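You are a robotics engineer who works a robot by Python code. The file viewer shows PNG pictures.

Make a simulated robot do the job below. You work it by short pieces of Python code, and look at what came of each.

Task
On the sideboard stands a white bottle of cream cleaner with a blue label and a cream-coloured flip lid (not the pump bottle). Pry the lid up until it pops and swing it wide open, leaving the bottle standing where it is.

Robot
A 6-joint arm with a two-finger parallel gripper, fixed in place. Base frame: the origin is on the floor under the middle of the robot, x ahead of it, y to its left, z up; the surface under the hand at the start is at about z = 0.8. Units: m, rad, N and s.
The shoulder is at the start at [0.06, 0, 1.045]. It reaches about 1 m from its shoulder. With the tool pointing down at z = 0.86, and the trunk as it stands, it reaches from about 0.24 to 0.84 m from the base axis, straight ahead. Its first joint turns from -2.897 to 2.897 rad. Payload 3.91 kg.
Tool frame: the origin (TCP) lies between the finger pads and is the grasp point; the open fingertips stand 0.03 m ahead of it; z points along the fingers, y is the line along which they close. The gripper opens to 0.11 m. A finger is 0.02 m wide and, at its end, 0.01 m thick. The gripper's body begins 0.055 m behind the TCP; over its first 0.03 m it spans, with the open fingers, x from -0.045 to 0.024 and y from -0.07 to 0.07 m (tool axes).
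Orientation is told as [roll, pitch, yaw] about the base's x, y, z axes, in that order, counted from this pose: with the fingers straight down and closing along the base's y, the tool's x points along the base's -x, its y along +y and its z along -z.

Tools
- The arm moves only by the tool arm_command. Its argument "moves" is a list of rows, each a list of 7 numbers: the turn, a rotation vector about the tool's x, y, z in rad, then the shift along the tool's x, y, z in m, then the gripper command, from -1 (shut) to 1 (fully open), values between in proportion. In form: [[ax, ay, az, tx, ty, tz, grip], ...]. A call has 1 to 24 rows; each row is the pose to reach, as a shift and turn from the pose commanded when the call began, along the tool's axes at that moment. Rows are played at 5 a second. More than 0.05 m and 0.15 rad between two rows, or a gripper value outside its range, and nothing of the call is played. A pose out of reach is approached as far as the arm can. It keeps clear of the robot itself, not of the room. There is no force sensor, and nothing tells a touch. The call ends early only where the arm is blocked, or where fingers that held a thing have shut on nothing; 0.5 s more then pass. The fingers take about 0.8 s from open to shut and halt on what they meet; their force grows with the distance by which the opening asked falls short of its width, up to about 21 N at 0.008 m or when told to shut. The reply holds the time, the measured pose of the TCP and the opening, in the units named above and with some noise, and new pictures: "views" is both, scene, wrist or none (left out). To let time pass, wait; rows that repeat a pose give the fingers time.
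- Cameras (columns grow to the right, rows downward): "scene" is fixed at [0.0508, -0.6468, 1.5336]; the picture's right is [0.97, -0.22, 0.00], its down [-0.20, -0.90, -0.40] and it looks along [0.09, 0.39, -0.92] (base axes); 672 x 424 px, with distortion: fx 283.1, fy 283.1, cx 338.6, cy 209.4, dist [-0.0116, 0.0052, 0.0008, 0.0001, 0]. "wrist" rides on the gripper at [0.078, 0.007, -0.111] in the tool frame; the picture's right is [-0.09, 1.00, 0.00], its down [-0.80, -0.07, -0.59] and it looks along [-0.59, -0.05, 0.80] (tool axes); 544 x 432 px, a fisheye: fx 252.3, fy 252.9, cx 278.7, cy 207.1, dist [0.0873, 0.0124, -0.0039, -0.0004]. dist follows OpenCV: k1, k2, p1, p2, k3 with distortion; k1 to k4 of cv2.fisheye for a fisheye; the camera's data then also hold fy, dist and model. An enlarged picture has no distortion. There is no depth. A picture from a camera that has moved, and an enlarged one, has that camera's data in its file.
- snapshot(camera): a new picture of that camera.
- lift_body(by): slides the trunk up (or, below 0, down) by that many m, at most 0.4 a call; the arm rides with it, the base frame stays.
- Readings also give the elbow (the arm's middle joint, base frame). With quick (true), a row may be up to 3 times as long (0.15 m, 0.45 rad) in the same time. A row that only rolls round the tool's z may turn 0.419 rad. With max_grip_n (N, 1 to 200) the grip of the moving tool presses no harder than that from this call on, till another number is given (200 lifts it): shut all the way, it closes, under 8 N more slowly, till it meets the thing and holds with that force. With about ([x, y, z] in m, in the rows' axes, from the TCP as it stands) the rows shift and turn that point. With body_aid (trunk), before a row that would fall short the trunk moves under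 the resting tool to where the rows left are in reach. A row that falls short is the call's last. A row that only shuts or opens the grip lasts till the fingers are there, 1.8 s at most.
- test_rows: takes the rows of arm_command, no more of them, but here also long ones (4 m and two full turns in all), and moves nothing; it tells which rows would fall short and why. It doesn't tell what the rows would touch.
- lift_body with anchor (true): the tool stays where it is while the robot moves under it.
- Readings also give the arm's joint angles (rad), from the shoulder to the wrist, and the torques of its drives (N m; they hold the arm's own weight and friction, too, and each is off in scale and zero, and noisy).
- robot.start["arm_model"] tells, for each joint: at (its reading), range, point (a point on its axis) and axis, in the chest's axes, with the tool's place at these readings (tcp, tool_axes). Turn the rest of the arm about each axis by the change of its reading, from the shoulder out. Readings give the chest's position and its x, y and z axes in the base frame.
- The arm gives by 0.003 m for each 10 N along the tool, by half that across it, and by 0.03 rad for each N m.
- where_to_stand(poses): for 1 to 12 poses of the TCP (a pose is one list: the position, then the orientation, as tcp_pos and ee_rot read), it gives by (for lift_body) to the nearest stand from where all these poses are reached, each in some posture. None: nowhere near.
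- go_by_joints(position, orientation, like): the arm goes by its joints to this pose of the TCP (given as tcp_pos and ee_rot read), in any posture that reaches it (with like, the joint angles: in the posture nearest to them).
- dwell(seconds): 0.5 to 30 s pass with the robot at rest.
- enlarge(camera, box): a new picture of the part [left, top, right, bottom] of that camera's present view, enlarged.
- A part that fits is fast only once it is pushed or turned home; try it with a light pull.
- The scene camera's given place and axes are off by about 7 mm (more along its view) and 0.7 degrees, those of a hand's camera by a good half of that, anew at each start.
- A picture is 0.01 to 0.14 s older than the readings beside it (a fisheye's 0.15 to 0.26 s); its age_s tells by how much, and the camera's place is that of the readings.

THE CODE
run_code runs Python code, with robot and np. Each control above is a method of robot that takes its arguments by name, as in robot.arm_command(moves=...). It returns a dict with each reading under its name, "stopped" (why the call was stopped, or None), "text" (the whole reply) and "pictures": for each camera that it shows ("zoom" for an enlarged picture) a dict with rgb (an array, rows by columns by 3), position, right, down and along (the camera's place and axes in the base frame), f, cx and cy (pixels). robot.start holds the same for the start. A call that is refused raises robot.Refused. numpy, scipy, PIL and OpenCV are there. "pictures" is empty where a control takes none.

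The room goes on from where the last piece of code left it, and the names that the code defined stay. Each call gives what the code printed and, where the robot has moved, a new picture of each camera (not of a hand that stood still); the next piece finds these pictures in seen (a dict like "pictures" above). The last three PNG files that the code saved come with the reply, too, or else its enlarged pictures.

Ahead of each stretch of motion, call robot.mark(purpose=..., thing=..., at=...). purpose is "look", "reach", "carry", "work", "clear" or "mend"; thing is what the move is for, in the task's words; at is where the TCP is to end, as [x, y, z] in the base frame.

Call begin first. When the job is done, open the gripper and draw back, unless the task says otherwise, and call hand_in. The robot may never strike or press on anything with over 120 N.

Request:
begin()

```text
The code runs in /workdir/runs/start0.
time: 0.0
tcp_pos: [0.2291, -0.3738, 1.2267]
ee_rot: [0.002, -0.001, -0.001]
grip_width: 0.1098
joint angles: [0.986, 0.216, 0.0, 1.335, 0.0, 1.59, -0.986]
joint torques: [0.06, -11.36, -0.51, -9.91, -1.05, -0.1, 0.0]
elbow: [0.0843, -0.0345, 1.4767]
trunk travel left (down, up): [-0.46, 0.08]
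chest position: [-0.0005, -0.0013, 1.0438]
chest axes: [[1.0, -0.0002, 0.0], [0.0002, 1.0, 0.001], [0.0, -0.001, 1.0]]
at 0 s; pictures: scene, wrist
```

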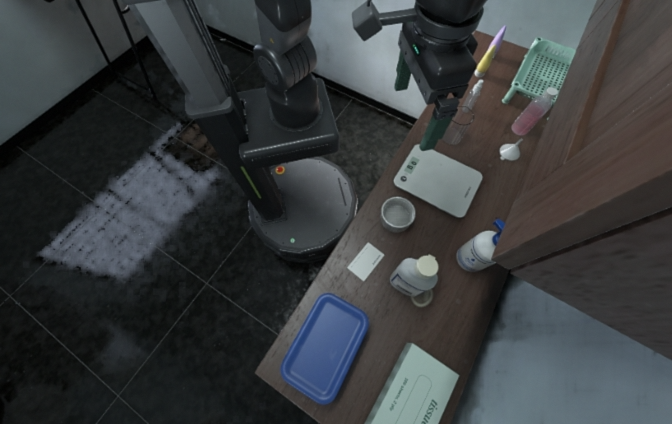

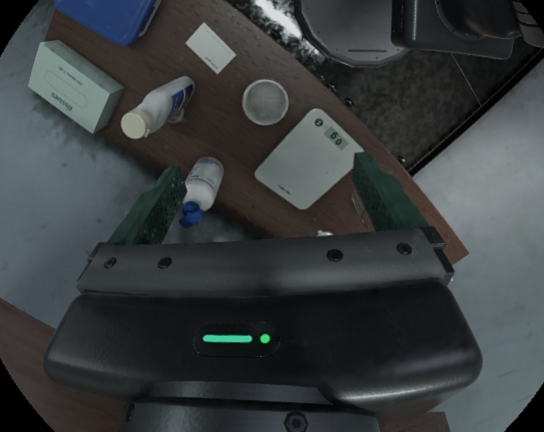

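```python
print(robot.start.keys())
print(robot.start['arm_model'])
for k,v in robot.start['pictures'].items():
    print(k,{a:b for a,b in v.items() if a!='rgb'})
from PIL import Image
a=robot.enlarge(camera='scene',box=[375,240,455,320])
b=robot.enlarge(camera='wrist',box=[110,65,205,150])
for n,r in (('a',a),('b',b)):
    print(r['text']); z=r['pictures']['zoom']; print({a:b for a,b in z.items() if a!='rgb'}, z['rgb'].shape)
    Image.fromarray(z['rgb']).save(n+'.png')
```

```text
dict_keys(['stopped', 'text', 'time', 'tcp_pos', 'ee_rot', 'grip_width', 'joint angles', 'joint torques', 'elbow', 'trunk travel left (down, up)', 'chest position', 'chest axes', 'pictures', 'arm_model'])
{'at': [0.98663, 0.21694, 0.0, 1.33535, -0.00017, 1.5893, -0.98646], 'range': [[-2.86234, 2.86234], [-1.46608, 2.05949], [0.0, 0.0], [0.03491, 2.6529], [-2.86234, 2.86234], [-2.00713, 2.00713], [-3.00197, 3.00197]], 'point': [[0.06, 0.0008, -0.1799], [0.06, 0.001, 0.0001], [0.0753, -0.022, 0.1261], [0.0841, -0.0351, 0.4308], [0.1482, -0.132, 0.3831], [0.2288, -0.372, 0.3878], [0.2288, -0.3721, 0.3178]], 'axis': [[0.0, -0.001, -1.0], [0.8342, 0.5515, -0.0005], [0.0, 0.0, 0.0], [0.8342, 0.5515, -0.0005], [0.5514, -0.834, 0.0193], [0.8342, 0.5515, -0.0006], [-0.0001, -0.001, -1.0]], 'slides': [False, False, False, False, False, False, False], 'tcp': [0.2288, -0.3722, 0.1828], 'tool_axes': [[-1.0, 0.0002, 0.0001], [0.0002, 1.0, -0.001], [-0.0001, -0.001, -1.0]]}
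scene {'position': array([ 0.0508, -0.6468,  1.5336]), 'right': array([ 0.9748, -0.2231,  0.    ]), 'down': array([-0.2049, -0.8951, -0.396 ]), 'along': array([ 0.0884,  0.3861, -0.9182]), 'f': 283.1, 'cx': 338.6, 'cy': 209.4, 'fy': 283.1, 'dist': array([-0.0116,  0.0052,  0.0008,  0.0001,  0.    ]), 'model': 'radial', 'age_s': 0.018}
wrist {'position': array([ 0.1488, -0.3684,  1.3379]), 'right': array([ 8.860e-02,  9.961e-01, -3.000e-04]), 'down': array([ 0.7999, -0.071 ,  0.596 ]), 'along': array([ 0.5936, -0.053 , -0.803 ]), 'f': 252.3, 'cx': 278.7, 'cy': 207.1, 'fy': 252.9, 'dist': array([ 0.0873,  0.0124, -0.0039, -0.0004]), 'model': 'fisheye', 'age_s': 0.243}
5.27 times; it has an f, cx and cy of its own
{'position': array([ 0.0508, -0.6468,  1.5336]), 'right': array([ 0.9748, -0.2231,  0.    ]), 'down': array([-0.2049, -0.8951, -0.396 ]), 'along': array([ 0.0884,  0.3861, -0.9182]), 'f': 1492.1, 'cx': -67.5, 'cy': -161.5, 'age_s': 0.018} (422, 672, 3)
4.15 times; it has an f, cx and cy of its own
{'position': array([ 0.1488, -0.3684,  1.3379]), 'right': array([ 8.860e-02,  9.961e-01, -3.000e-04]), 'down': array([ 0.7999, -0.071 ,  0.596 ]), 'along': array([ 0.5936, -0.053 , -0.803 ]), 'f': 1045.9, 'cx': 860.1, 'cy': 755.6, 'age_s': 0.243} (544, 544, 3)
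at 0 s; pictures: a.png, b.png
```

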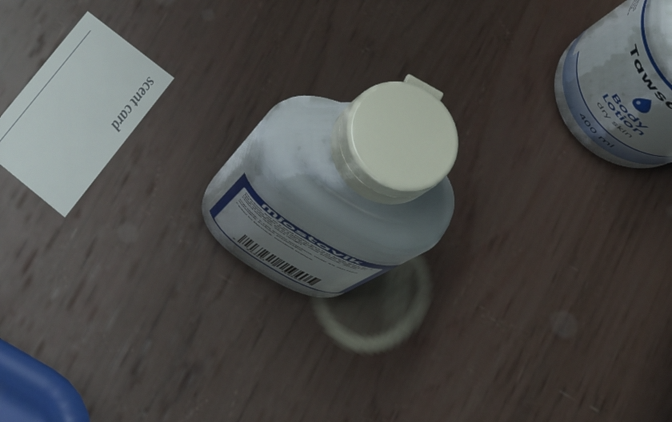

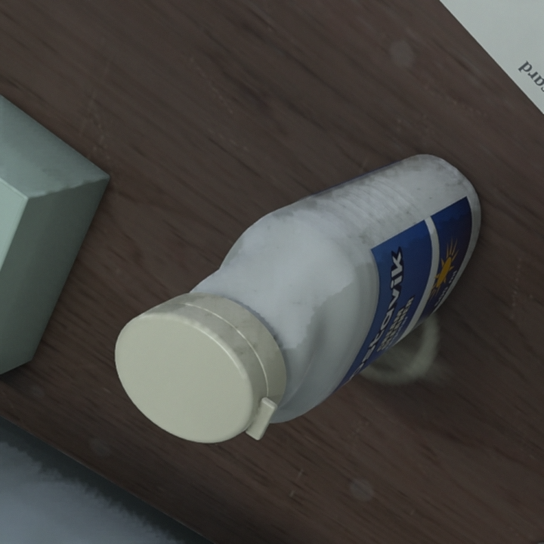

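```python
import cv2
def zoom(cam,box,name,scale=1):
    r=robot.enlarge(camera=cam,box=box); z=r['pictures']['zoom']
    print(r['text'],{a:b for a,b in z.items() if a!='rgb'}, z['rgb'].shape)
    Image.fromarray(z['rgb']).save(name+'.png'); return z
za=zoom('scene',[407,250,447,282],'a')
zb=zoom('wrist',[115,104,157,144],'b')
zc=zoom('scene',[330,150,600,400],'c')
```

```text
13.16 times; it has an f, cx and cy of its own {'position': array([ 0.0508, -0.6468,  1.5336]), 'right': array([ 0.9748, -0.2231,  0.    ]), 'down': array([-0.2049, -0.8951, -0.396 ]), 'along': array([ 0.0884,  0.3861, -0.9182]), 'f': 3724.3, 'cx': -828.7, 'cy': -534.3, 'age_s': 0.018} (422, 672, 3)
8.04 times; it has an f, cx and cy of its own {'position': array([ 0.1488, -0.3684,  1.3379]), 'right': array([ 8.860e-02,  9.961e-01, -3.000e-04]), 'down': array([ 0.7999, -0.071 ,  0.596 ]), 'along': array([ 0.5936, -0.053 , -0.803 ]), 'f': 2029.4, 'cx': 1568.3, 'cy': 1028.1, 'age_s': 0.243} (544, 544, 3)
1.68 times; it has an f, cx and cy of its own {'position': array([ 0.0508, -0.6468,  1.5336]), 'right': array([ 0.9748, -0.2231,  0.    ]), 'down': array([-0.2049, -0.8951, -0.396 ]), 'along': array([ 0.0884,  0.3861, -0.9182]), 'f': 475.9, 'cx': 122.1, 'cy': 100.8, 'age_s': 0.018} (422, 672, 3)
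at 0 s; pictures: a.png, b.png, c.png
```

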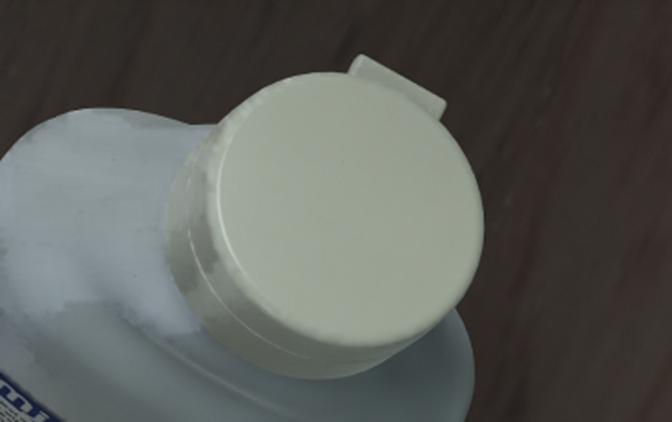

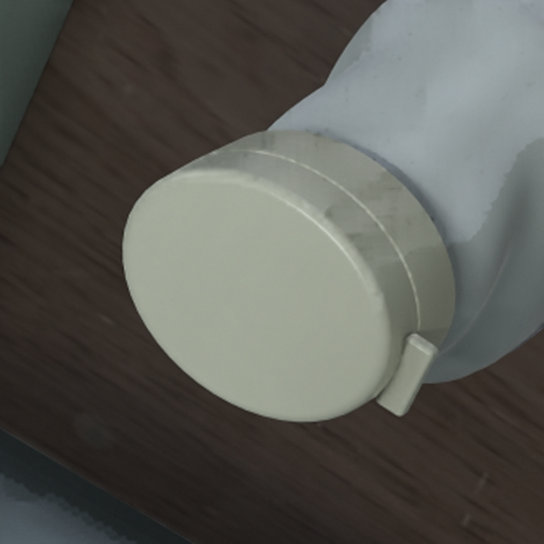

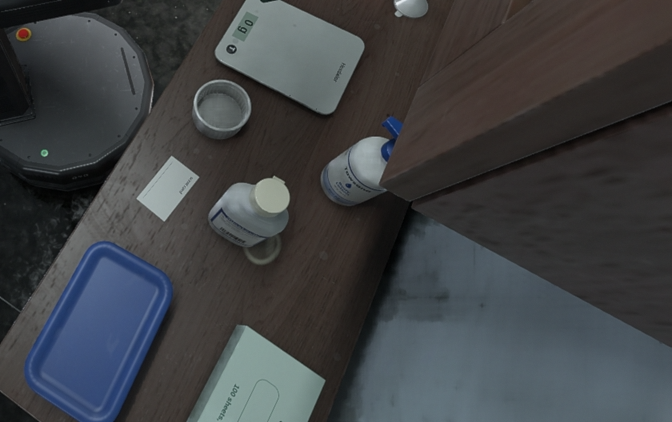

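```python
def ray(c,u,v):
    if 'dist' in c and c.get('model')=='fisheye':
        K=np.array([[c['f'],0,c['cx']],[0,c['fy'],c['cy']],[0,0,1]])
        p=cv2.fisheye.undistortPoints(np.array([[[u,v]]],float),K,np.array(c['dist']))[0,0]
    elif 'dist' in c:
        K=np.array([[c['f'],0,c['cx']],[0,c['fy'],c['cy']],[0,0,1]])
        p=cv2.undistortPoints(np.array([[[u,v]]],float),K,np.array(c['dist']))[0,0]
    else: p=[(u-c['cx'])/c['f'],(v-c['cy'])/c['f']]
    d=c['right']*p[0]+c['down']*p[1]+c['along']
    return np.array(c['position']),d/np.linalg.norm(d)
def tri(*rs):
    A=np.zeros((3,3));b=np.zeros(3)
    for o,d in rs:
        M=np.eye(3)-np.outer(d,d);A+=M;b+=M@o
    p=np.linalg.solve(A,b)
    return p.round(4),[round(float(np.linalg.norm(np.cross(p-o,d))),4) for o,d in rs]
def onz(c,u,v,z):
    o,d=ray(c,u,v);return (o+d*(z-o[2])/d[2]).round(4)
def proj(c,P):
    P=np.atleast_2d(P)-c['position']
    X=np.stack([P@c['right'],P@c['down'],P@c['along']],1)
    if 'dist' in c:
        K=np.array([[c['f'],0,c['cx']],[0,c['fy'],c['cy']],[0,0,1]])
        if c.get('model')=='fisheye':
            return cv2.fisheye.projectPoints(X[None],np.zeros(3),np.zeros(3),K,np.array(c['dist']))[0][0]
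        return cv2.projectPoints(X,np.zeros(3),np.zeros(3),K,np.array(c['dist']))[0][:,0]
    return np.stack([X[:,0]/X[:,2]*c['f']+c['cx'],X[:,1]/X[:,2]*c['f']+c['cy']],1)
S0=robot.start['pictures']['scene'];W0=robot.start['pictures']['wrist']
A0=a['pictures']['zoom'];B0=b['pictures']['zoom']
print('top',tri(ray(za,350,207),ray(zb,255,298)))
print('tab1',tri(ray(za,360,55),ray(zb,432,350)))
print('tab2',tri(ray(za,446,102),ray(zb,402,415)))
print('card',tri(ray(S0,367,242),ray(W0,236,54)),tri(ray(S0,385,255),ray(W0,217,73)),tri(ray(S0,364,281),ray(W0,186,43)),tri(ray(S0,347,267),ray(W0,204,22)))
print('bowl',tri(ray(S0,398,212),ray(W0,265,102)))
print('pump',tri(ray(S0,499,224),ray(W0,190,215)))
for p in [(255,373),(420,118),(456,423),(510,272)]: print(onz(S0,*p,0.8))
zd=zoom('wrist',[0,0,300,260],'a')
ze=zoom('scene',[440,0,672,424],'b')
Image.fromarray(cv2.resize(W0['rgb'],None,fx=2,fy=2,interpolation=cv2.INTER_CUBIC)).save('c.png')
```

```text
top (array([ 0.2288, -0.5764,  1.0249]), [0.0035, 0.0035])
tab1 (array([ 0.2399, -0.5558,  1.0196]), [0.0031, 0.0031])
tab2 (array([ 0.2494, -0.5649,  1.0197]), [0.003, 0.003])
card (array([ 0.169 , -0.4524,  0.8174]), [0.0027, 0.0027]) (array([ 0.2025, -0.4959,  0.8177]), [0.0053, 0.0053]) (array([ 0.1341, -0.5469,  0.815 ]), [0.0044, 0.0044]) (array([ 0.1015, -0.5039,  0.8174]), [0.0037, 0.0037])
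bowl (array([ 0.2605, -0.4045,  0.8598]), [0.0031, 0.0031])
pump (array([ 0.385 , -0.5332,  1.0296]), [0.0042, 0.0042])
[-0.1532 -0.6892  0.8   ]
[ 0.4554 -0.0788  0.8   ]
[ 0.2551 -0.8785  0.8   ]
[ 0.514  -0.6087  0.8   ]
0.88 times; it has an f, cx and cy of its own {'position': array([ 0.1488, -0.3684,  1.3379]), 'right': array([ 8.860e-02,  9.961e-01, -3.000e-04]), 'down': array([ 0.7999, -0.071 ,  0.596 ]), 'along': array([ 0.5936, -0.053 , -0.803 ]), 'f': 222.1, 'cx': 476.2, 'cy': 476.2, 'age_s': 0.243} (544, 544, 3)
0.99 times; it has an f, cx and cy of its own {'position': array([ 0.0508, -0.6468,  1.5336]), 'right': array([ 0.9748, -0.2231,  0.    ]), 'down': array([-0.2049, -0.8951, -0.396 ]), 'along': array([ 0.0884,  0.3861, -0.9182]), 'f': 280.3, 'cx': 328.7, 'cy': 209.0, 'age_s': 0.018} (422, 672, 3)
at 0 s; pictures: a.png, b.png, c.png
```

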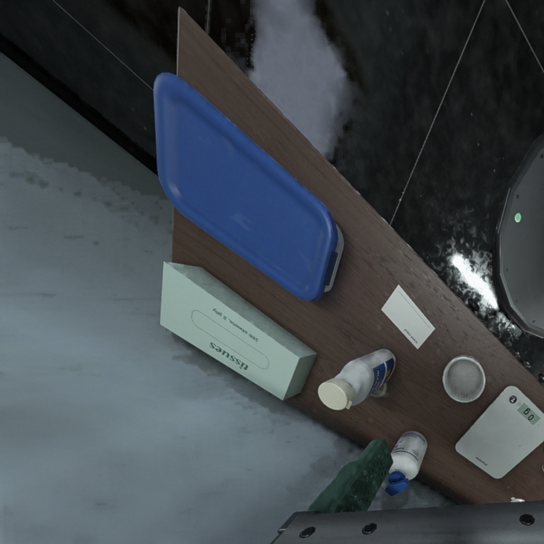

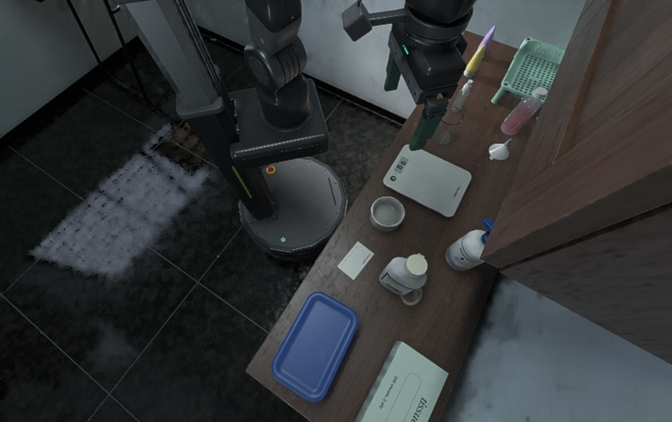

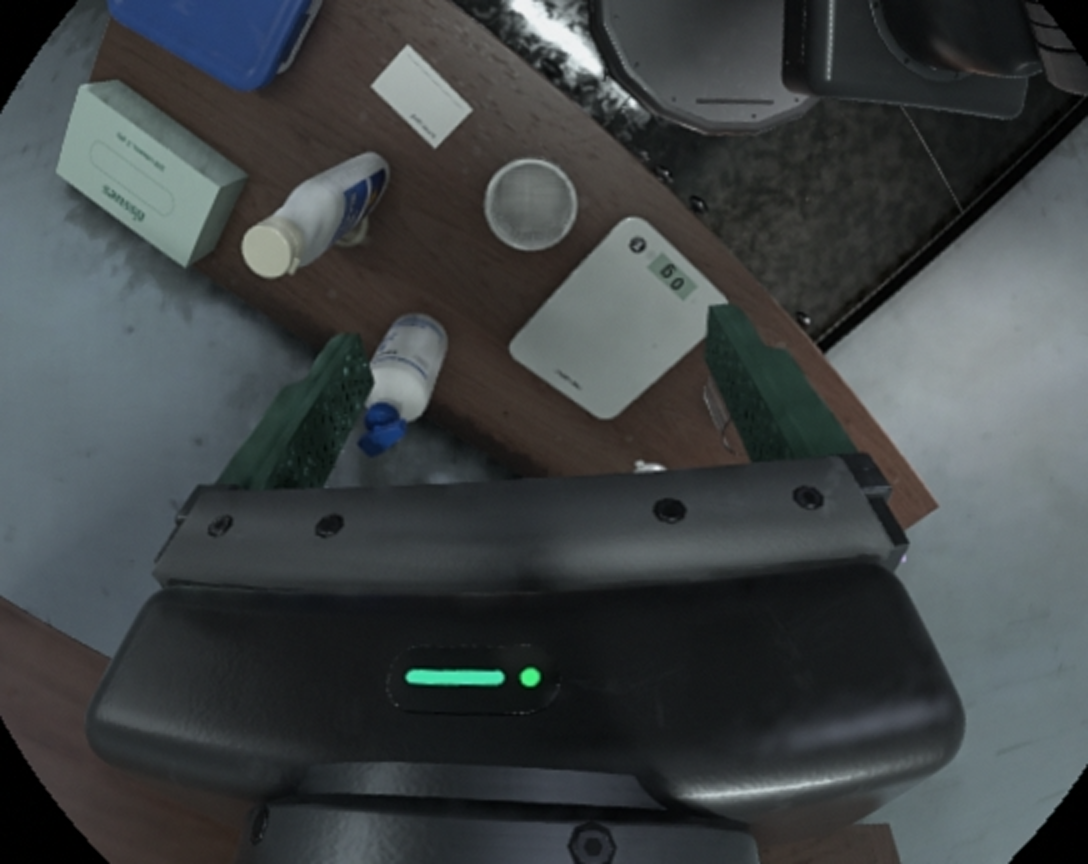

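```python
e=np.array([1,1,0])/2**.5;n=np.array([1,-1,0])/2**.5
def nz(c,u,v):
    o,d=ray(c,u,v);return (o@n,o[2],d@n,d[2],np.degrees(np.arctan2(d[2],d@n)),o@e,d@e)
for p in [(493,257),(545,130),(597,0)]:print(np.round(nz(S0,*p),3))
for p in [(1,298),(57,329),(444,412),(425,412),(447,430)]:print(np.round(nz(W0,*p),3))
for z in (1.2,1.25,1.3,1.35):
    p=onz(S0,493,257,z);print(p,p@n,p@e)
C=np.array([.2288,-.5764,1.025]);print(C@n,C@e)
g=lambda im:(255*(im/255.)**0.6).astype(np.uint8)
Image.fromarray(cv2.resize(g(S0['rgb']),None,fx=2,fy=2,interpolation=cv2.INTER_CUBIC)).save('a.png')
z=zoom('scene',[340,0,500,160],'b');Image.fromarray(g(z['rgb'])).save('b.png')
z=zoom('scene',[385,40,470,160],'c');Image.fromarray(g(z['rgb'])).save('c.png');zf=z
```

```text
[  0.493   1.534   0.291  -0.855 -71.218  -0.421   0.43 ]
[  0.493   1.534   0.214  -0.634 -71.326  -0.421   0.743]
[  0.493   1.534   0.132  -0.402 -71.871  -0.421   0.906]
[  0.366   1.338   0.922  -0.241 -14.616  -0.155  -0.302]
[  0.366   1.338   0.961  -0.253 -14.73   -0.155  -0.11 ]
[  0.366   1.338   0.325  -0.083 -14.286  -0.155   0.942]
[  0.366   1.338   0.378  -0.099 -14.705  -0.155   0.921]
[ 0.366  1.338  0.332 -0.027 -4.644 -0.155  0.943]
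[ 0.2496 -0.6084  1.2   ] 0.6066976182580578 -0.2537099130897333
[ 0.2198 -0.6142  1.25  ] 0.5897270555095806 -0.27888291449997427
[ 0.19   -0.6199  1.3   ] 0.5726857820829848 -0.30398520523209677
[ 0.1602 -0.6257  1.35  ] 0.5557152193345077 -0.32915820664233786
0.5693623802114081 -0.24579031714044391
2.61 times; it has an f, cx and cy of its own {'position': array([ 0.0508, -0.6468,  1.5336]), 'right': array([ 0.9748, -0.2231,  0.    ]), 'down': array([-0.2049, -0.8951, -0.396 ]), 'along': array([ 0.0884,  0.3861, -0.9182]), 'f': 739.5, 'cx': 121.7, 'cy': 551.4, 'age_s': 0.018} (422, 672, 3)
3.49 times; it has an f, cx and cy of its own {'position': array([ 0.0508, -0.6468,  1.5336]), 'right': array([ 0.9748, -0.2231,  0.    ]), 'down': array([-0.2049, -0.8951, -0.396 ]), 'along': array([ 0.0884,  0.3861, -0.9182]), 'f': 987.6, 'cx': 24.4, 'cy': 594.8, 'age_s': 0.018} (422, 672, 3)
at 0 s; pictures: a.png, b.png, c.png
```

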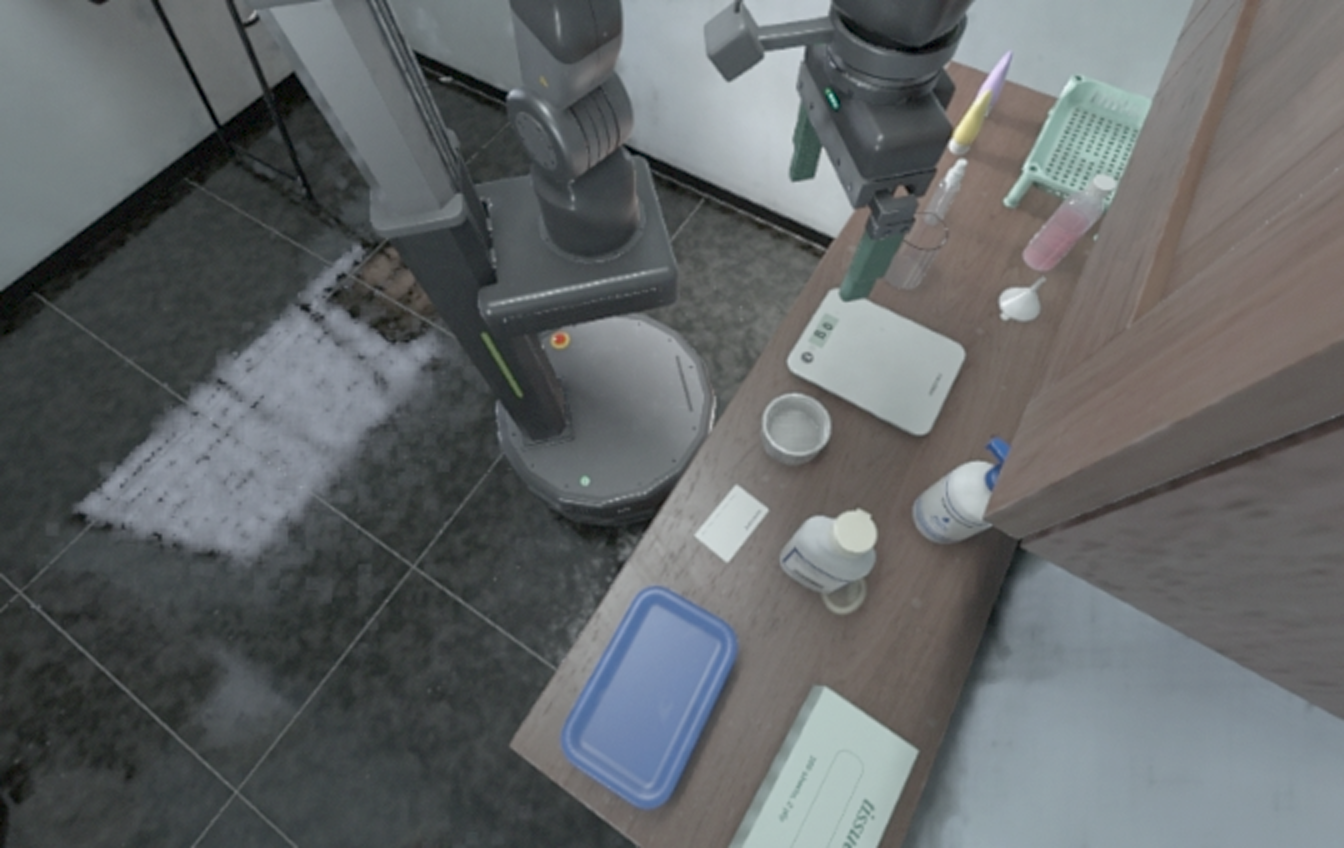

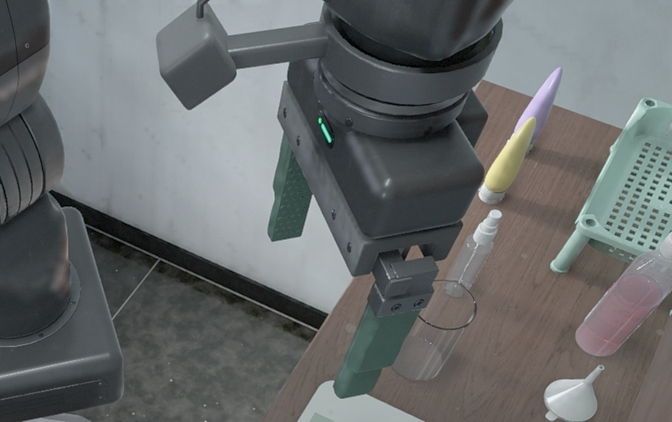

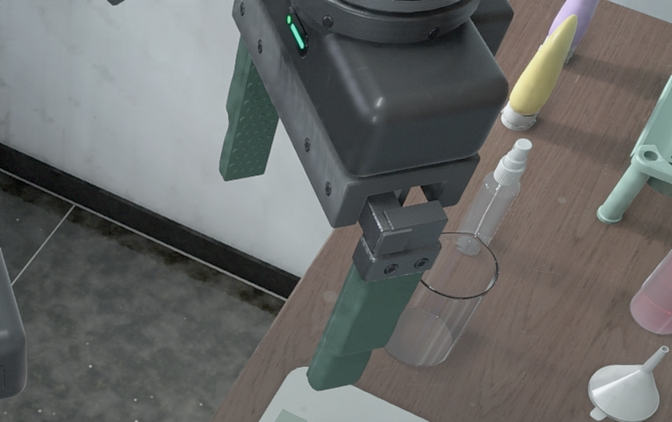

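```python
from scipy.spatial.transform import Rotation as Rot, Slerp
from scipy.optimize import least_squares
R0=np.diag([-1.,1,-1]);up=np.array([0,0,1.])
def Rof(r): return Rot.from_euler('xyz',r).as_matrix()@R0
def eul(R): return Rot.from_matrix(R@R0.T).as_euler('xyz')
am=robot.start['arm_model'];chest=np.array(robot.start['chest position'])
def fk(q,pts=False):
    R=np.eye(3);t=np.zeros(3);P=[]
    for i in range(7):
        ax=np.array(am['axis'][i]);p=np.array(am['point'][i]);P.append(R@p+t+chest)
        Ri=Rot.from_rotvec(ax*(q[i]-am['at'][i])).as_matrix()
        t=R@(p-Ri@p)+t;R=R@Ri
    out=(R@np.array(am['tcp'])+t+chest,R@np.array(am['tool_axes']).T)
    return out+(np.array(P),) if pts else out
def ik(p,R,q0):
    idx=[0,1,3,4,5,6]
    def f(x):
        q=np.zeros(7);q[idx]=x;pp,RR=fk(q)
        return np.r_[pp-p,0.3*Rot.from_matrix(RR@R.T).as_rotvec()]
    s=least_squares(f,np.array(q0)[idx],method='lm');q=np.zeros(7);q[idx]=s.x;return q,np.abs(s.fun).max()
print(onz(za,360,55,1.019),onz(za,446,102,1.019),onz(za,350,207,1.025))
ax_open=np.cross(e,up);print(ax_open)
p0=np.array(robot.start['tcp_pos']);Rs=Rof(robot.start['ee_rot'])
for sx in (1,-1):
    Rb=np.stack([sx*up,np.cross(n,sx*up),n],1)
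    Rg=Rot.from_rotvec(ax_open*np.radians(-18)).as_matrix()@Rb
    pp=C-n*0.09
    sl=Slerp([0,1],Rot.from_matrix([Rs,Rg]));q=robot.start['joint angles']
    print('sx',sx,'turn',Rot.from_matrix(Rg@Rs.T).magnitude())
    for s in np.linspace(0,1,11):
        q,er=ik(p0+(pp-p0)*s,sl(s).as_matrix(),q)
        if round(s*10)%2==0:print(q.round(2),round(er,4))
    for th in range(0,151,30):
        q,er=ik(C-n*0.015,Rot.from_rotvec(ax_open*np.radians(th)).as_matrix()@Rg,q);print(th,q.round(2),round(er,4))
    print(fk(q,True)[2].round(3))
```

```text
[ 0.2434 -0.5559  1.019 ] [ 0.2528 -0.5649  1.019 ] [ 0.2325 -0.5767  1.025 ]
[ 0.70710678 -0.70710678  0.        ]
sx 1 turn 2.8122267856701675
[ 0.99  0.22  0.    1.33  0.    1.59 -0.99] 0.0
[ 0.9   0.17  0.    1.61 -0.37  1.17 -1.18] 0.0
[ 0.94  0.16  0.    1.96 -0.96  0.64 -1.07] 0.0
[ 1.41  0.25  0.    2.09 -3.    0.33  0.25] 0.0
[ 1.63  0.5   0.    2.03 -3.77  0.88  0.4 ] 0.0
[ 1.76  0.78  0.    1.8  -4.2   1.27  0.17] 0.0
0 [ 1.63  0.82  0.    1.66 -4.1   1.15  0.21] 0.0
30 [ 1.63  0.82  0.    1.66 -4.1   1.15  0.73] 0.0
60 [ 1.63  0.82  0.    1.66 -4.1   1.15  1.25] 0.0
90 [ 1.63  0.82  0.    1.66 -4.1   1.15  1.78] 0.0
120 [ 1.63  0.82  0.    1.66 -4.1   1.15  2.3 ] 0.0
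150 [ 1.63  0.82  0.    1.66 -4.1   1.15  2.83] 0.0
[[ 0.06  -0.     0.864]
 [ 0.06  -0.     1.044]
 [ 0.054 -0.095  1.132]
 [ 0.043 -0.281  1.373]
 [ 0.042 -0.312  1.251]
 [ 0.073 -0.421  1.025]
 [ 0.123 -0.47   1.025]]
sx -1 turn 1.625280625571337
[ 0.99  0.22  0.    1.33  0.    1.59 -0.99] 0.0
[ 1.13  0.17  0.    1.5   0.17  1.21 -1.09] 0.0
[ 1.28  0.18  0.    1.64  0.5   0.87 -1.37] 0.0
[ 1.48  0.28  0.    1.72  1.1   0.73 -1.95] 0.0
[ 1.68  0.49  0.    1.79  1.73  0.91 -2.61] 0.0
[ 1.76  0.78  0.    1.8   2.09  1.27 -2.97] 0.0
0 [ 1.63  0.82  0.    1.66  2.19  1.15 -2.93] 0.0
30 [ 1.63  0.82  0.    1.66  2.19  1.15 -2.41] 0.0
60 [ 1.63  0.82  0.    1.66  2.19  1.15 -1.89] 0.0
90 [ 1.63  0.82  0.    1.66  2.19  1.15 -1.36] 0.0
120 [ 1.63  0.82  0.    1.66  2.19  1.15 -0.84] 0.0
150 [ 1.63  0.82  0.    1.66  2.19  1.15 -0.32] 0.0
[[ 0.06  -0.     0.864]
 [ 0.06  -0.     1.044]
 [ 0.054 -0.095  1.132]
 [ 0.043 -0.281  1.373]
 [ 0.042 -0.312  1.251]
 [ 0.073 -0.421  1.025]
 [ 0.123 -0.47   1.025]]
at 0 s; pictures: none, as the robot has not moved
```

```python
cmd={'p':p0.copy(),'R':R0.copy()}
G=lambda w:float(np.clip(2*w/0.11-1,-1,1))
def rows_of(poses):
    return [list(Rot.from_matrix(cmd['R'].T@R).as_rotvec())+list(cmd['R'].T@(p-cmd['p']))+[G(w)] for p,R,w in poses]
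log=[]
def play(poses,**k):
    r=robot.arm_command(moves=[[float(x) for x in w] for w in rows_of(poses)],**k)
    cmd['p'],cmd['R']=poses[-1][0].copy(),poses[-1][1].copy()
    print(r['text']);print('err',(np.array(r['tcp_pos'])-cmd['p']).round(4),Rot.from_matrix(Rof(r['ee_rot'])@cmd['R'].T).as_rotvec().round(4))
    log.append(r);return r
Rb=np.stack([-up,np.cross(n,-up),n],1)
roll=lambda d:Rot.from_rotvec(n*np.radians(d)).as_matrix()
Rg=roll(-12)@Rb;pp=np.array([.2295,-.5765,1.025])-n*0.075
sl=Slerp([0,1],Rot.from_matrix([R0,Rg]))
ease=lambda N:[0.4*s+0.6*(1-np.cos(np.pi*s))/2 for s in np.linspace(0,1,N+1)[1:]]
mid=pp-n*0.06+up*0.04
poses=[((1-s)**2*p0+2*s*(1-s)*mid+s*s*pp,sl(s).as_matrix(),0.11-0.04*s) for s in ease(16)]
t=robot.test_rows(moves=[[float(x) for x in w] for w in rows_of(poses)]);print(t['text'])
```

```text
every row is in reach
at 0 s; pictures: scene, wrist
```

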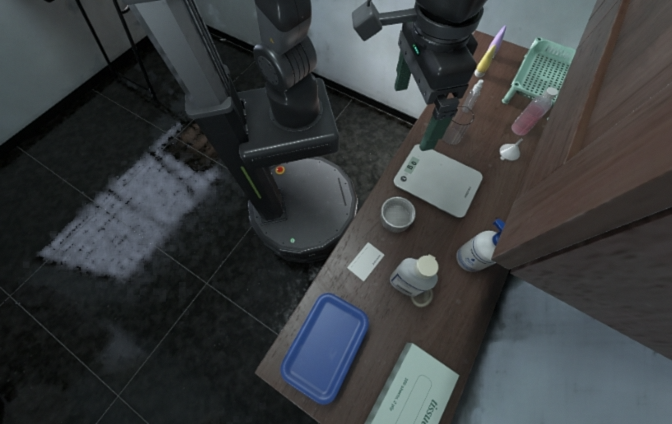

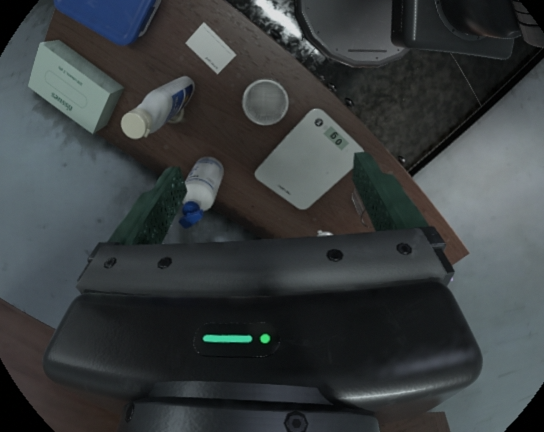

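```python
def zoomg(cam,box,name,gam=0.6):
    z=robot.enlarge(camera=cam,box=box)['pictures']['zoom']
    Image.fromarray((255*(z['rgb']/255.)**gam).astype(np.uint8)).save(name+'.png'); print(name,z['f'],z['cx'],z['cy']);return z
fL0=zoomg('wrist',[140,150,200,210],'a');fR0=zoomg('wrist',[335,140,395,200],'b');fS0=zoomg('scene',[385,70,460,158],'c')
for c in (fL0,fR0,fS0):
    print(proj(c,[p0+R0@np.array([x,y,0.03]) for y in (-.055,.055) for x in (.01,-.01)]).round(0))
```

```text
a 1924.7 1158.4 498.1
b 2018.8 -455.9 587.9
c 1349.0 -65.5 667.7
[[ 503.  211.]
 [ 569.  412.]
 [1861.  101.]
 [1831.  317.]]
[[-1143.   287.]
 [-1074.   497.]
 [  281.   172.]
 [  250.   398.]]
[[316. 350.]
 [378. 338.]
 [206.  85.]
 [263.  75.]]
at 0 s; pictures: a.png, b.png, c.png
```

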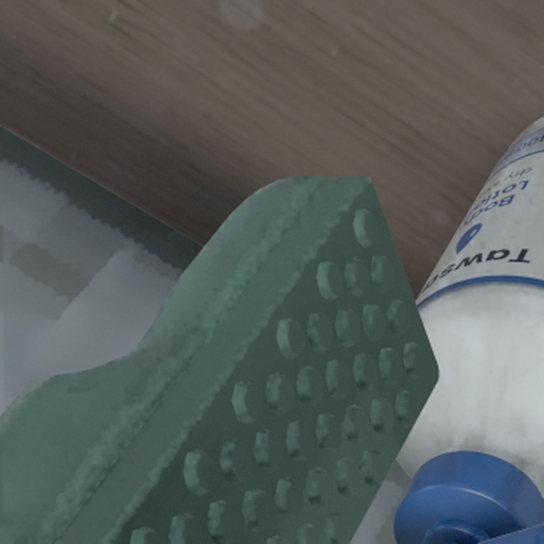

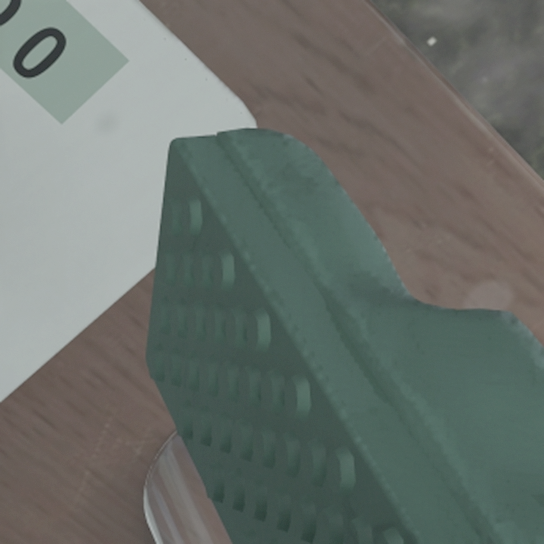

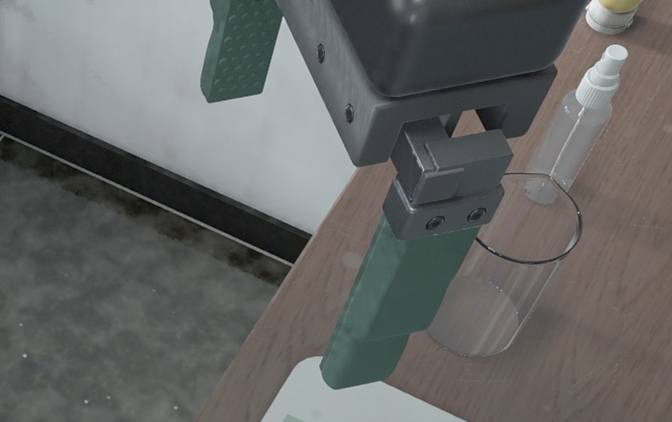

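```python
def corr(c,x,T=None):
    # x: 6 (rotvec, shift); in tool axes if T (tool rotation) is given, else base axes
    M=np.eye(3) if T is None else T
    Q=Rot.from_rotvec(M@x[:3]).as_matrix();d={k:v for k,v in c.items()}
    for k in('right','down','along'):d[k]=Q@c[k]
    d['position']=c['position']+M@x[3:6];return d
fp=lambda p,R,x,y,z=0.03:p+R@np.array([x,y,z])
known=[(fL0,Rs,fp(p0,Rs,.01,-.055),(370,177)),(fL0,Rs,fp(p0,Rs,-.01,-.055),(439,375)),(fR0,Rs,fp(p0,Rs,.01,.055),(171,139)),(fR0,Rs,fp(p0,Rs,-.01,.055),(146,360)),
 (fS0,None,fp(p0,Rs,.01,.055),(208,103)),(fS0,None,fp(p0,Rs,-.01,.055),(263,93))]
tracks={'top':[(za,None,(350,207)),(zb,Rs,(255,298))],'tab1':[(za,None,(360,55)),(zb,Rs,(432,350))],'tab2':[(za,None,(446,102)),(zb,Rs,(402,415))],
'c1':[(S0,None,(367.7,242.3)),(W0,Rs,(236,54))],'c2':[(S0,None,(384.3,255)),(W0,Rs,(217.5,73.5))],'c3':[(S0,None,(363.3,280.7)),(W0,Rs,(185.3,42.7))],'c4':[(S0,None,(347,267.2)),(W0,Rs,(204.2,21.7))]}
def ba():
    names=list(tracks)
    X0=np.concatenate([tri(*[ray(c,*uv) for c,T,uv in tracks[k]])[0] for k in names])
    def res(c,T,P,uv,x,s):
        o,d=ray(corr(c,x[:6] if T is None else x[6:12],T),*uv);return np.cross(P-o,d)/s
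    def f(x):
        r=[x[:3]/.012,x[3:6]/.007,x[6:9]/.007,x[9:12]/.004]
        for c,T,P,uv in known:r.append(res(c,T,P,uv,x,.0006 if T is None else .0003))
        for i,k in enumerate(names):
            for c,T,uv in tracks[k]:r.append(res(c,T,x[12+3*i:15+3*i],uv,x,.0015 if 'dist' in c else .0005))
        return np.concatenate(r)
    s=least_squares(f,np.r_[np.zeros(12),X0],x_scale=1e-3);sd=np.sqrt(np.diag(np.linalg.inv(s.jac.T@s.jac)))
    print('cost',s.cost,'scene',s.x[:6].round(4),'wrist',s.x[6:12].round(4))
    for i,k in enumerate(names):print(k,s.x[12+3*i:15+3*i].round(4),sd[12+3*i:15+3*i].round(4))
    return s.x
X=ba()
```

```text
cost 10.311158809173033 scene [ 0.0077  0.0018 -0.0073 -0.002   0.0017  0.0027] wrist [-0.0048 -0.0057 -0.0053 -0.0041  0.0081  0.002 ]
top [ 0.2346 -0.5705  1.0144] [0.002  0.0032 0.0055]
tab1 [ 0.2459 -0.5494  1.0094] [0.0021 0.0029 0.0055]
tab2 [ 0.2556 -0.5587  1.0093] [0.0022 0.0031 0.0055]
c1 [ 0.1745 -0.4428  0.8026] [0.0026 0.0023 0.0124]
c2 [ 0.208  -0.4861  0.8007] [0.003  0.0028 0.0124]
c3 [ 0.1364 -0.5387  0.8043] [0.0026 0.0036 0.012 ]
c4 [ 0.1042 -0.495   0.8018] [0.0027 0.0029 0.012 ]
at 0 s; pictures: none, as the robot has not moved
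```

```python
pp=np.array([.2346,-.5705,1.0154])-n*0.07+e*0.002
mid=pp-n*0.06+up*0.04
poses=[((1-s)**2*p0+2*s*(1-s)*mid+s*s*pp,sl(s).as_matrix(),0.11-0.04*s) for s in ease(16)]
robot.mark(purpose='reach',thing='flip lid of the cream cleaner bottle',at=[float(v) for v in pp])
r1=play(poses)
```

```text
time: 4.2
tcp_pos: [0.1855, -0.5193, 1.0162]
ee_rot: [-1.56, -1.364, 0.778]
grip_width: 0.0711
joint angles: [1.714, 0.805, 0.0, 1.792, 2.138, 1.255, -2.897]
joint torques: [-0.09, -18.56, -0.57, -3.43, 0.65, 0.82, -0.04]
elbow: [0.0175, -0.272, 1.3783]
joints allow a turn about the tool's z of: [5.76, 0.0]
trunk travel left (down, up): [-0.46, 0.08]
chest position: [-0.0006, -0.0021, 1.0444]
chest axes: [[1.0, 0.0, 0.0006], [0.0, 1.0, 0.0017], [-0.0006, -0.0017, 1.0]]
err [-0.001   0.0003  0.0008] [ 0.0034 -0.0003  0.0032]
at 4 s; pictures: scene, wrist
```

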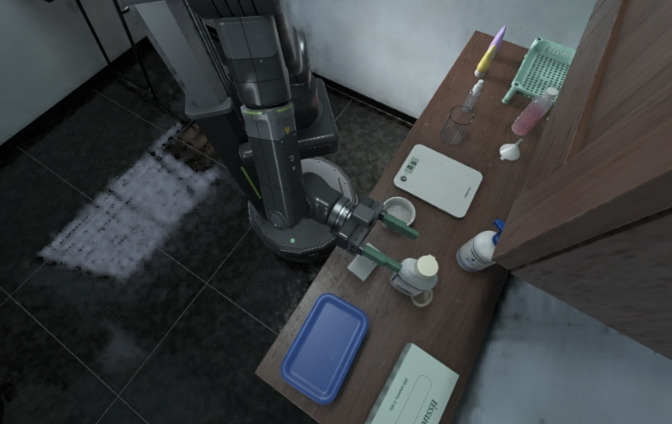

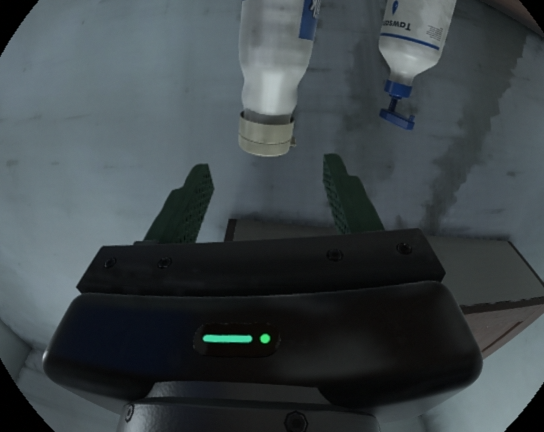

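```python
w1=zoomg('wrist',[228,95,308,170],'a',0.8);w1f=zoomg('wrist',[180,100,350,220],'b');s1=zoomg('scene',[375,215,455,283],'c',0.7)
rr=robot.snapshot(camera='wrist');print(rr.keys());print(w1['position'],w1f['position'],rr['pictures']['wrist']['position'])
```

```text
a 1620.1 345.7 772.7
b 747.2 318.2 424.1
c 1754.0 -138.2 -34.3
dict_keys(['stopped', 'text', 'taken', 'pictures'])
[ 0.0992 -0.4485  0.9368] [ 0.0992 -0.4485  0.9368] [ 0.0992 -0.4485  0.9368]
at 4 s; pictures: a.png, b.png, c.png
```

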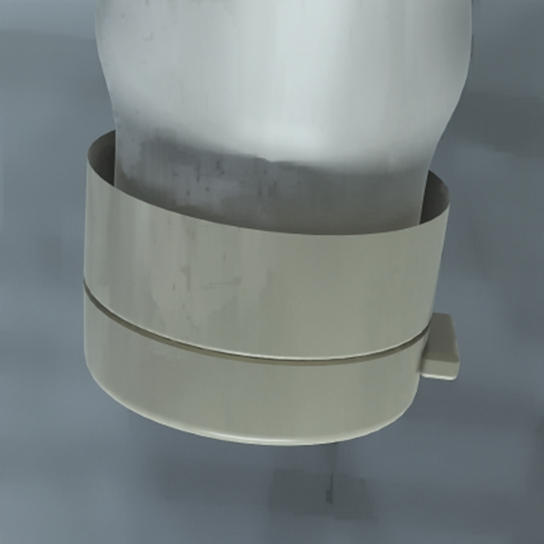

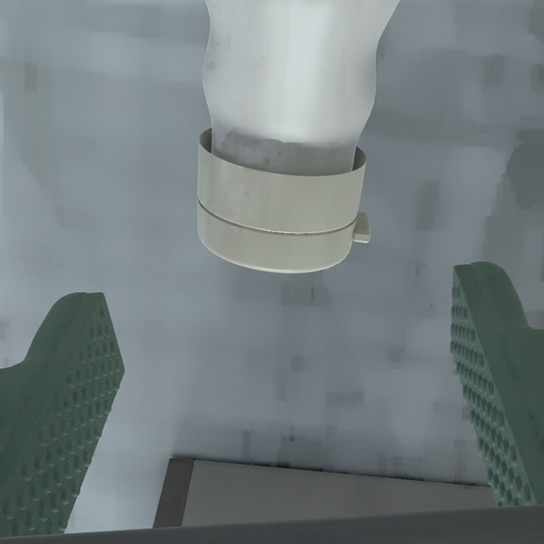

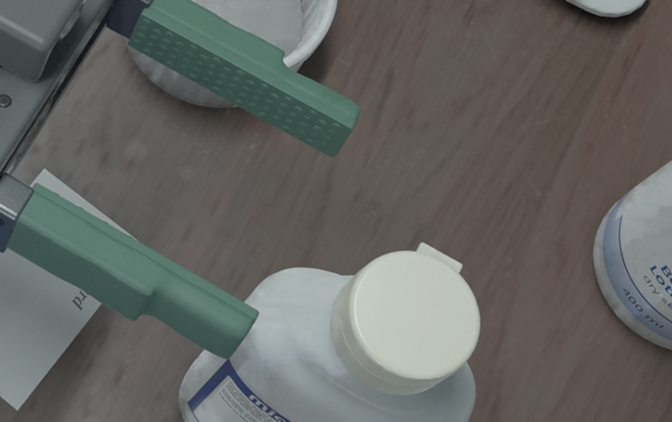

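```python
p1=np.array(r1['tcp_pos']);R1=Rof(r1['ee_rot']);h=r1['grip_width']/2
known+=[(w1f,R1,fp(p1,R1,.01,-h),(104,292)),(w1f,R1,fp(p1,R1,-.01,-h),(125,371)),(w1f,R1,fp(p1,R1,.01,h),(454,265)),(w1f,R1,fp(p1,R1,-.01,h),(450.5,346)),
 (s1,None,fp(p1,R1,.01,h),(334,158)),(s1,None,fp(p1,R1,-.01,h),(352,129)),(s1,None,fp(p1,R1,-.01,-h),(259,311))]
# circles: (cam,T,which,points)
circ=[(w1,R1,'bot',[(87.5,155),(115,187),(180,214),(250,230),(330,235),(400,230),(440,214),(450,197),(115,130),(432,171)]),
(w1,R1,'seam',[(84,283),(120,321),(180,347),(280,361),(350,360),(400,346),(428,328)]),
(w1,R1,'top',[(100,387),(150,420),(220,439),(290,445),(350,438),(400,417)]),
(za,None,'top',[(330,72),(455,138),(484,225),(465,290),(400,340),(340,347),(270,315),(230,260),(217,190),(235,125)]),
(za,None,'seam',[(189,230),(210,285),(250,330),(305,357)]),
(za,None,'bot',[(167,230),(185,300),(240,358),(310,379)]),
(zb,Rs,'top',[(123,255),(140,325),(200,390),(300,421),(360,408),(391,340),(370,265),(300,198),(220,174),(150,190)]),
(zb,Rs,'seam',[(250,151),(320,177),(380,230),(415,295)]),
(zb,Rs,'bot',[(300,131),(380,163),(435,225),(455,290)])]
# tab corners: (cam,T,side(+1 = +n),top?,uv)
tabs=[(za,None,-1,1,(359,53)),(za,None,1,1,(448,101)),(zb,Rs,-1,1,(430,353)),(zb,Rs,-1,0,(439,348)),(zb,Rs,1,1,(401,418)),(w1,R1,-1,0,(461,363)),(w1,R1,-1,1,(458,381)),(w1,R1,1,0,(451,314))]
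names='cx cy zseam R hlid hbase az tabr tabw t0 t1'.split()
def fit():
    def cc(c,T,x):return corr(c,x[:6] if T is None else x[6:12],T)
    def f(x):
        cx,cy,zs,R,hl,hb,az,tr,tw,t0,t1=x[12:23]
        r=[x[:3]/.012,x[3:6]/.007,x[6:9]/.007,x[9:12]/.005]
        for c,T,P,uv in known:
            o,d=ray(cc(c,T,x),*uv);r.append(np.cross(P-o,d)/(.0007 if T is None else .0004))
        for c,T,wh,pts in circ:
            z,rad={'bot':(zs-hb,R),'seam':(zs,R),'top':(zs+hl-.0004,R-.0004)}[wh];k=cc(c,T,x)
            an=np.linspace(0,2*np.pi,721);uv=proj(k,np.stack([cx+rad*np.cos(an),cy+rad*np.sin(an),z+0*an],1)).astype(float)
            dist=(np.array([cx,cy,z])-k['position'])@k['along']
            for p in pts:
                i=np.argmin(((uv[:-1]-p)**2).sum(1));t=uv[i+1]-uv[i];t/=np.linalg.norm(t);dd=p-uv[i]
                r.append([(t[0]*dd[1]-t[1]*dd[0])*dist/k['f']/.0004])
        ee=np.array([np.cos(az),np.sin(az),0]);nn=np.cross(ee,up)
        for c,T,sd,tp,uv in tabs:
            P=np.array([cx,cy,zs+(t1 if tp else t0)])+ee*tr+nn*sd*tw/2
            o,d=ray(cc(c,T,x),*uv);r.append(np.cross(P-o,d)/.0004)
        return np.concatenate(r)
    s=least_squares(f,np.r_[X[:12],.2346,-.5705,1.005,.019,.01,.014,.785,.023,.014,.0005,.003],x_scale=1e-3,diff_step=None);sd=np.sqrt(np.diag(np.linalg.inv(s.jac.T@s.jac)))
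    print('cost',s.cost,len(s.fun),'scene',s.x[:6].round(4),'wrist',s.x[6:12].round(4))
    for i,k in enumerate(names):print(k,s.x[12+i].round(4),sd[12+i].round(4))
    return s.x
Y=fit()
```

```text
cost 43.642061007612035 134 scene [ 0.0063  0.0075 -0.0032  0.0005  0.0004  0.0051] wrist [ 0.0004 -0.0011 -0.0038 -0.0047  0.0085  0.0016]
cx 0.2337 0.0003
cy -0.5718 0.0003
zseam 1.0059 0.0003
R 0.0198 0.0001
hlid 0.0099 0.0002
hbase 0.0135 0.0002
az 0.7971 0.0091
tabr 0.0231 0.0002
tabw 0.0137 0.0004
t0 0.0026 0.0003
t1 0.0051 0.0004
at 4 s; pictures: none, as the robot has not moved
```

```python
def overlay(c,T,x,name,extra=[],gam=.7,sc=2,theta=0):
    k=corr(c,x[:6] if T is None else x[6:12],T)
    im=cv2.resize((255*(c['rgb']/255.)**gam).astype(np.uint8),None,fx=sc,fy=sc,interpolation=cv2.INTER_CUBIC)
    cx,cy,zs,R,hl,hb,az,tr,tw,t0,t1=x[12:23];an=np.linspace(0,2*np.pi,91)
    ee=np.array([np.cos(az),np.sin(az),0]);nn=np.cross(ee,up);Hh=np.array([cx,cy,zs])-ee*R
    Q=Rot.from_rotvec(nn*np.radians(theta))
    def dots(P,col,r=1):
        for u,v in proj(k,np.array(P)):cv2.circle(im,(int(round(u*sc+(sc-1)/2)),int(round(v*sc+(sc-1)/2))),r,col,-1)
    ring=lambda z:np.stack([cx+R*np.cos(an),cy+R*np.sin(an),z+0*an],1)
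    dots(ring(zs-hb),(255,0,0));dots(ring(zs),(255,0,0))
    for z in(zs,zs+hl):dots(Q.apply(ring(z)-Hh)+Hh,(0,0,255))
    dots(Q.apply(np.array([np.array([cx,cy,zs+t])+ee*tr+nn*s*tw/2 for t in(t0,t1) for s in(-1,1)])-Hh)+Hh,(255,0,255),2)
    for P in extra:dots(P,(255,255,0),2)
    Image.fromarray(im).save(name+'.png')
tips=lambda p,R,w:[fp(p,R,x,y) for x in(-.01,.01) for y in(-w/2,w/2)]
overlay(w1,R1,Y,'a');overlay(zb,Rs,Y,'b');overlay(s1,None,Y,'c',[tips(p1,R1,2*h)])
```

```text
at 4 s; pictures: a.png, b.png, c.png
```

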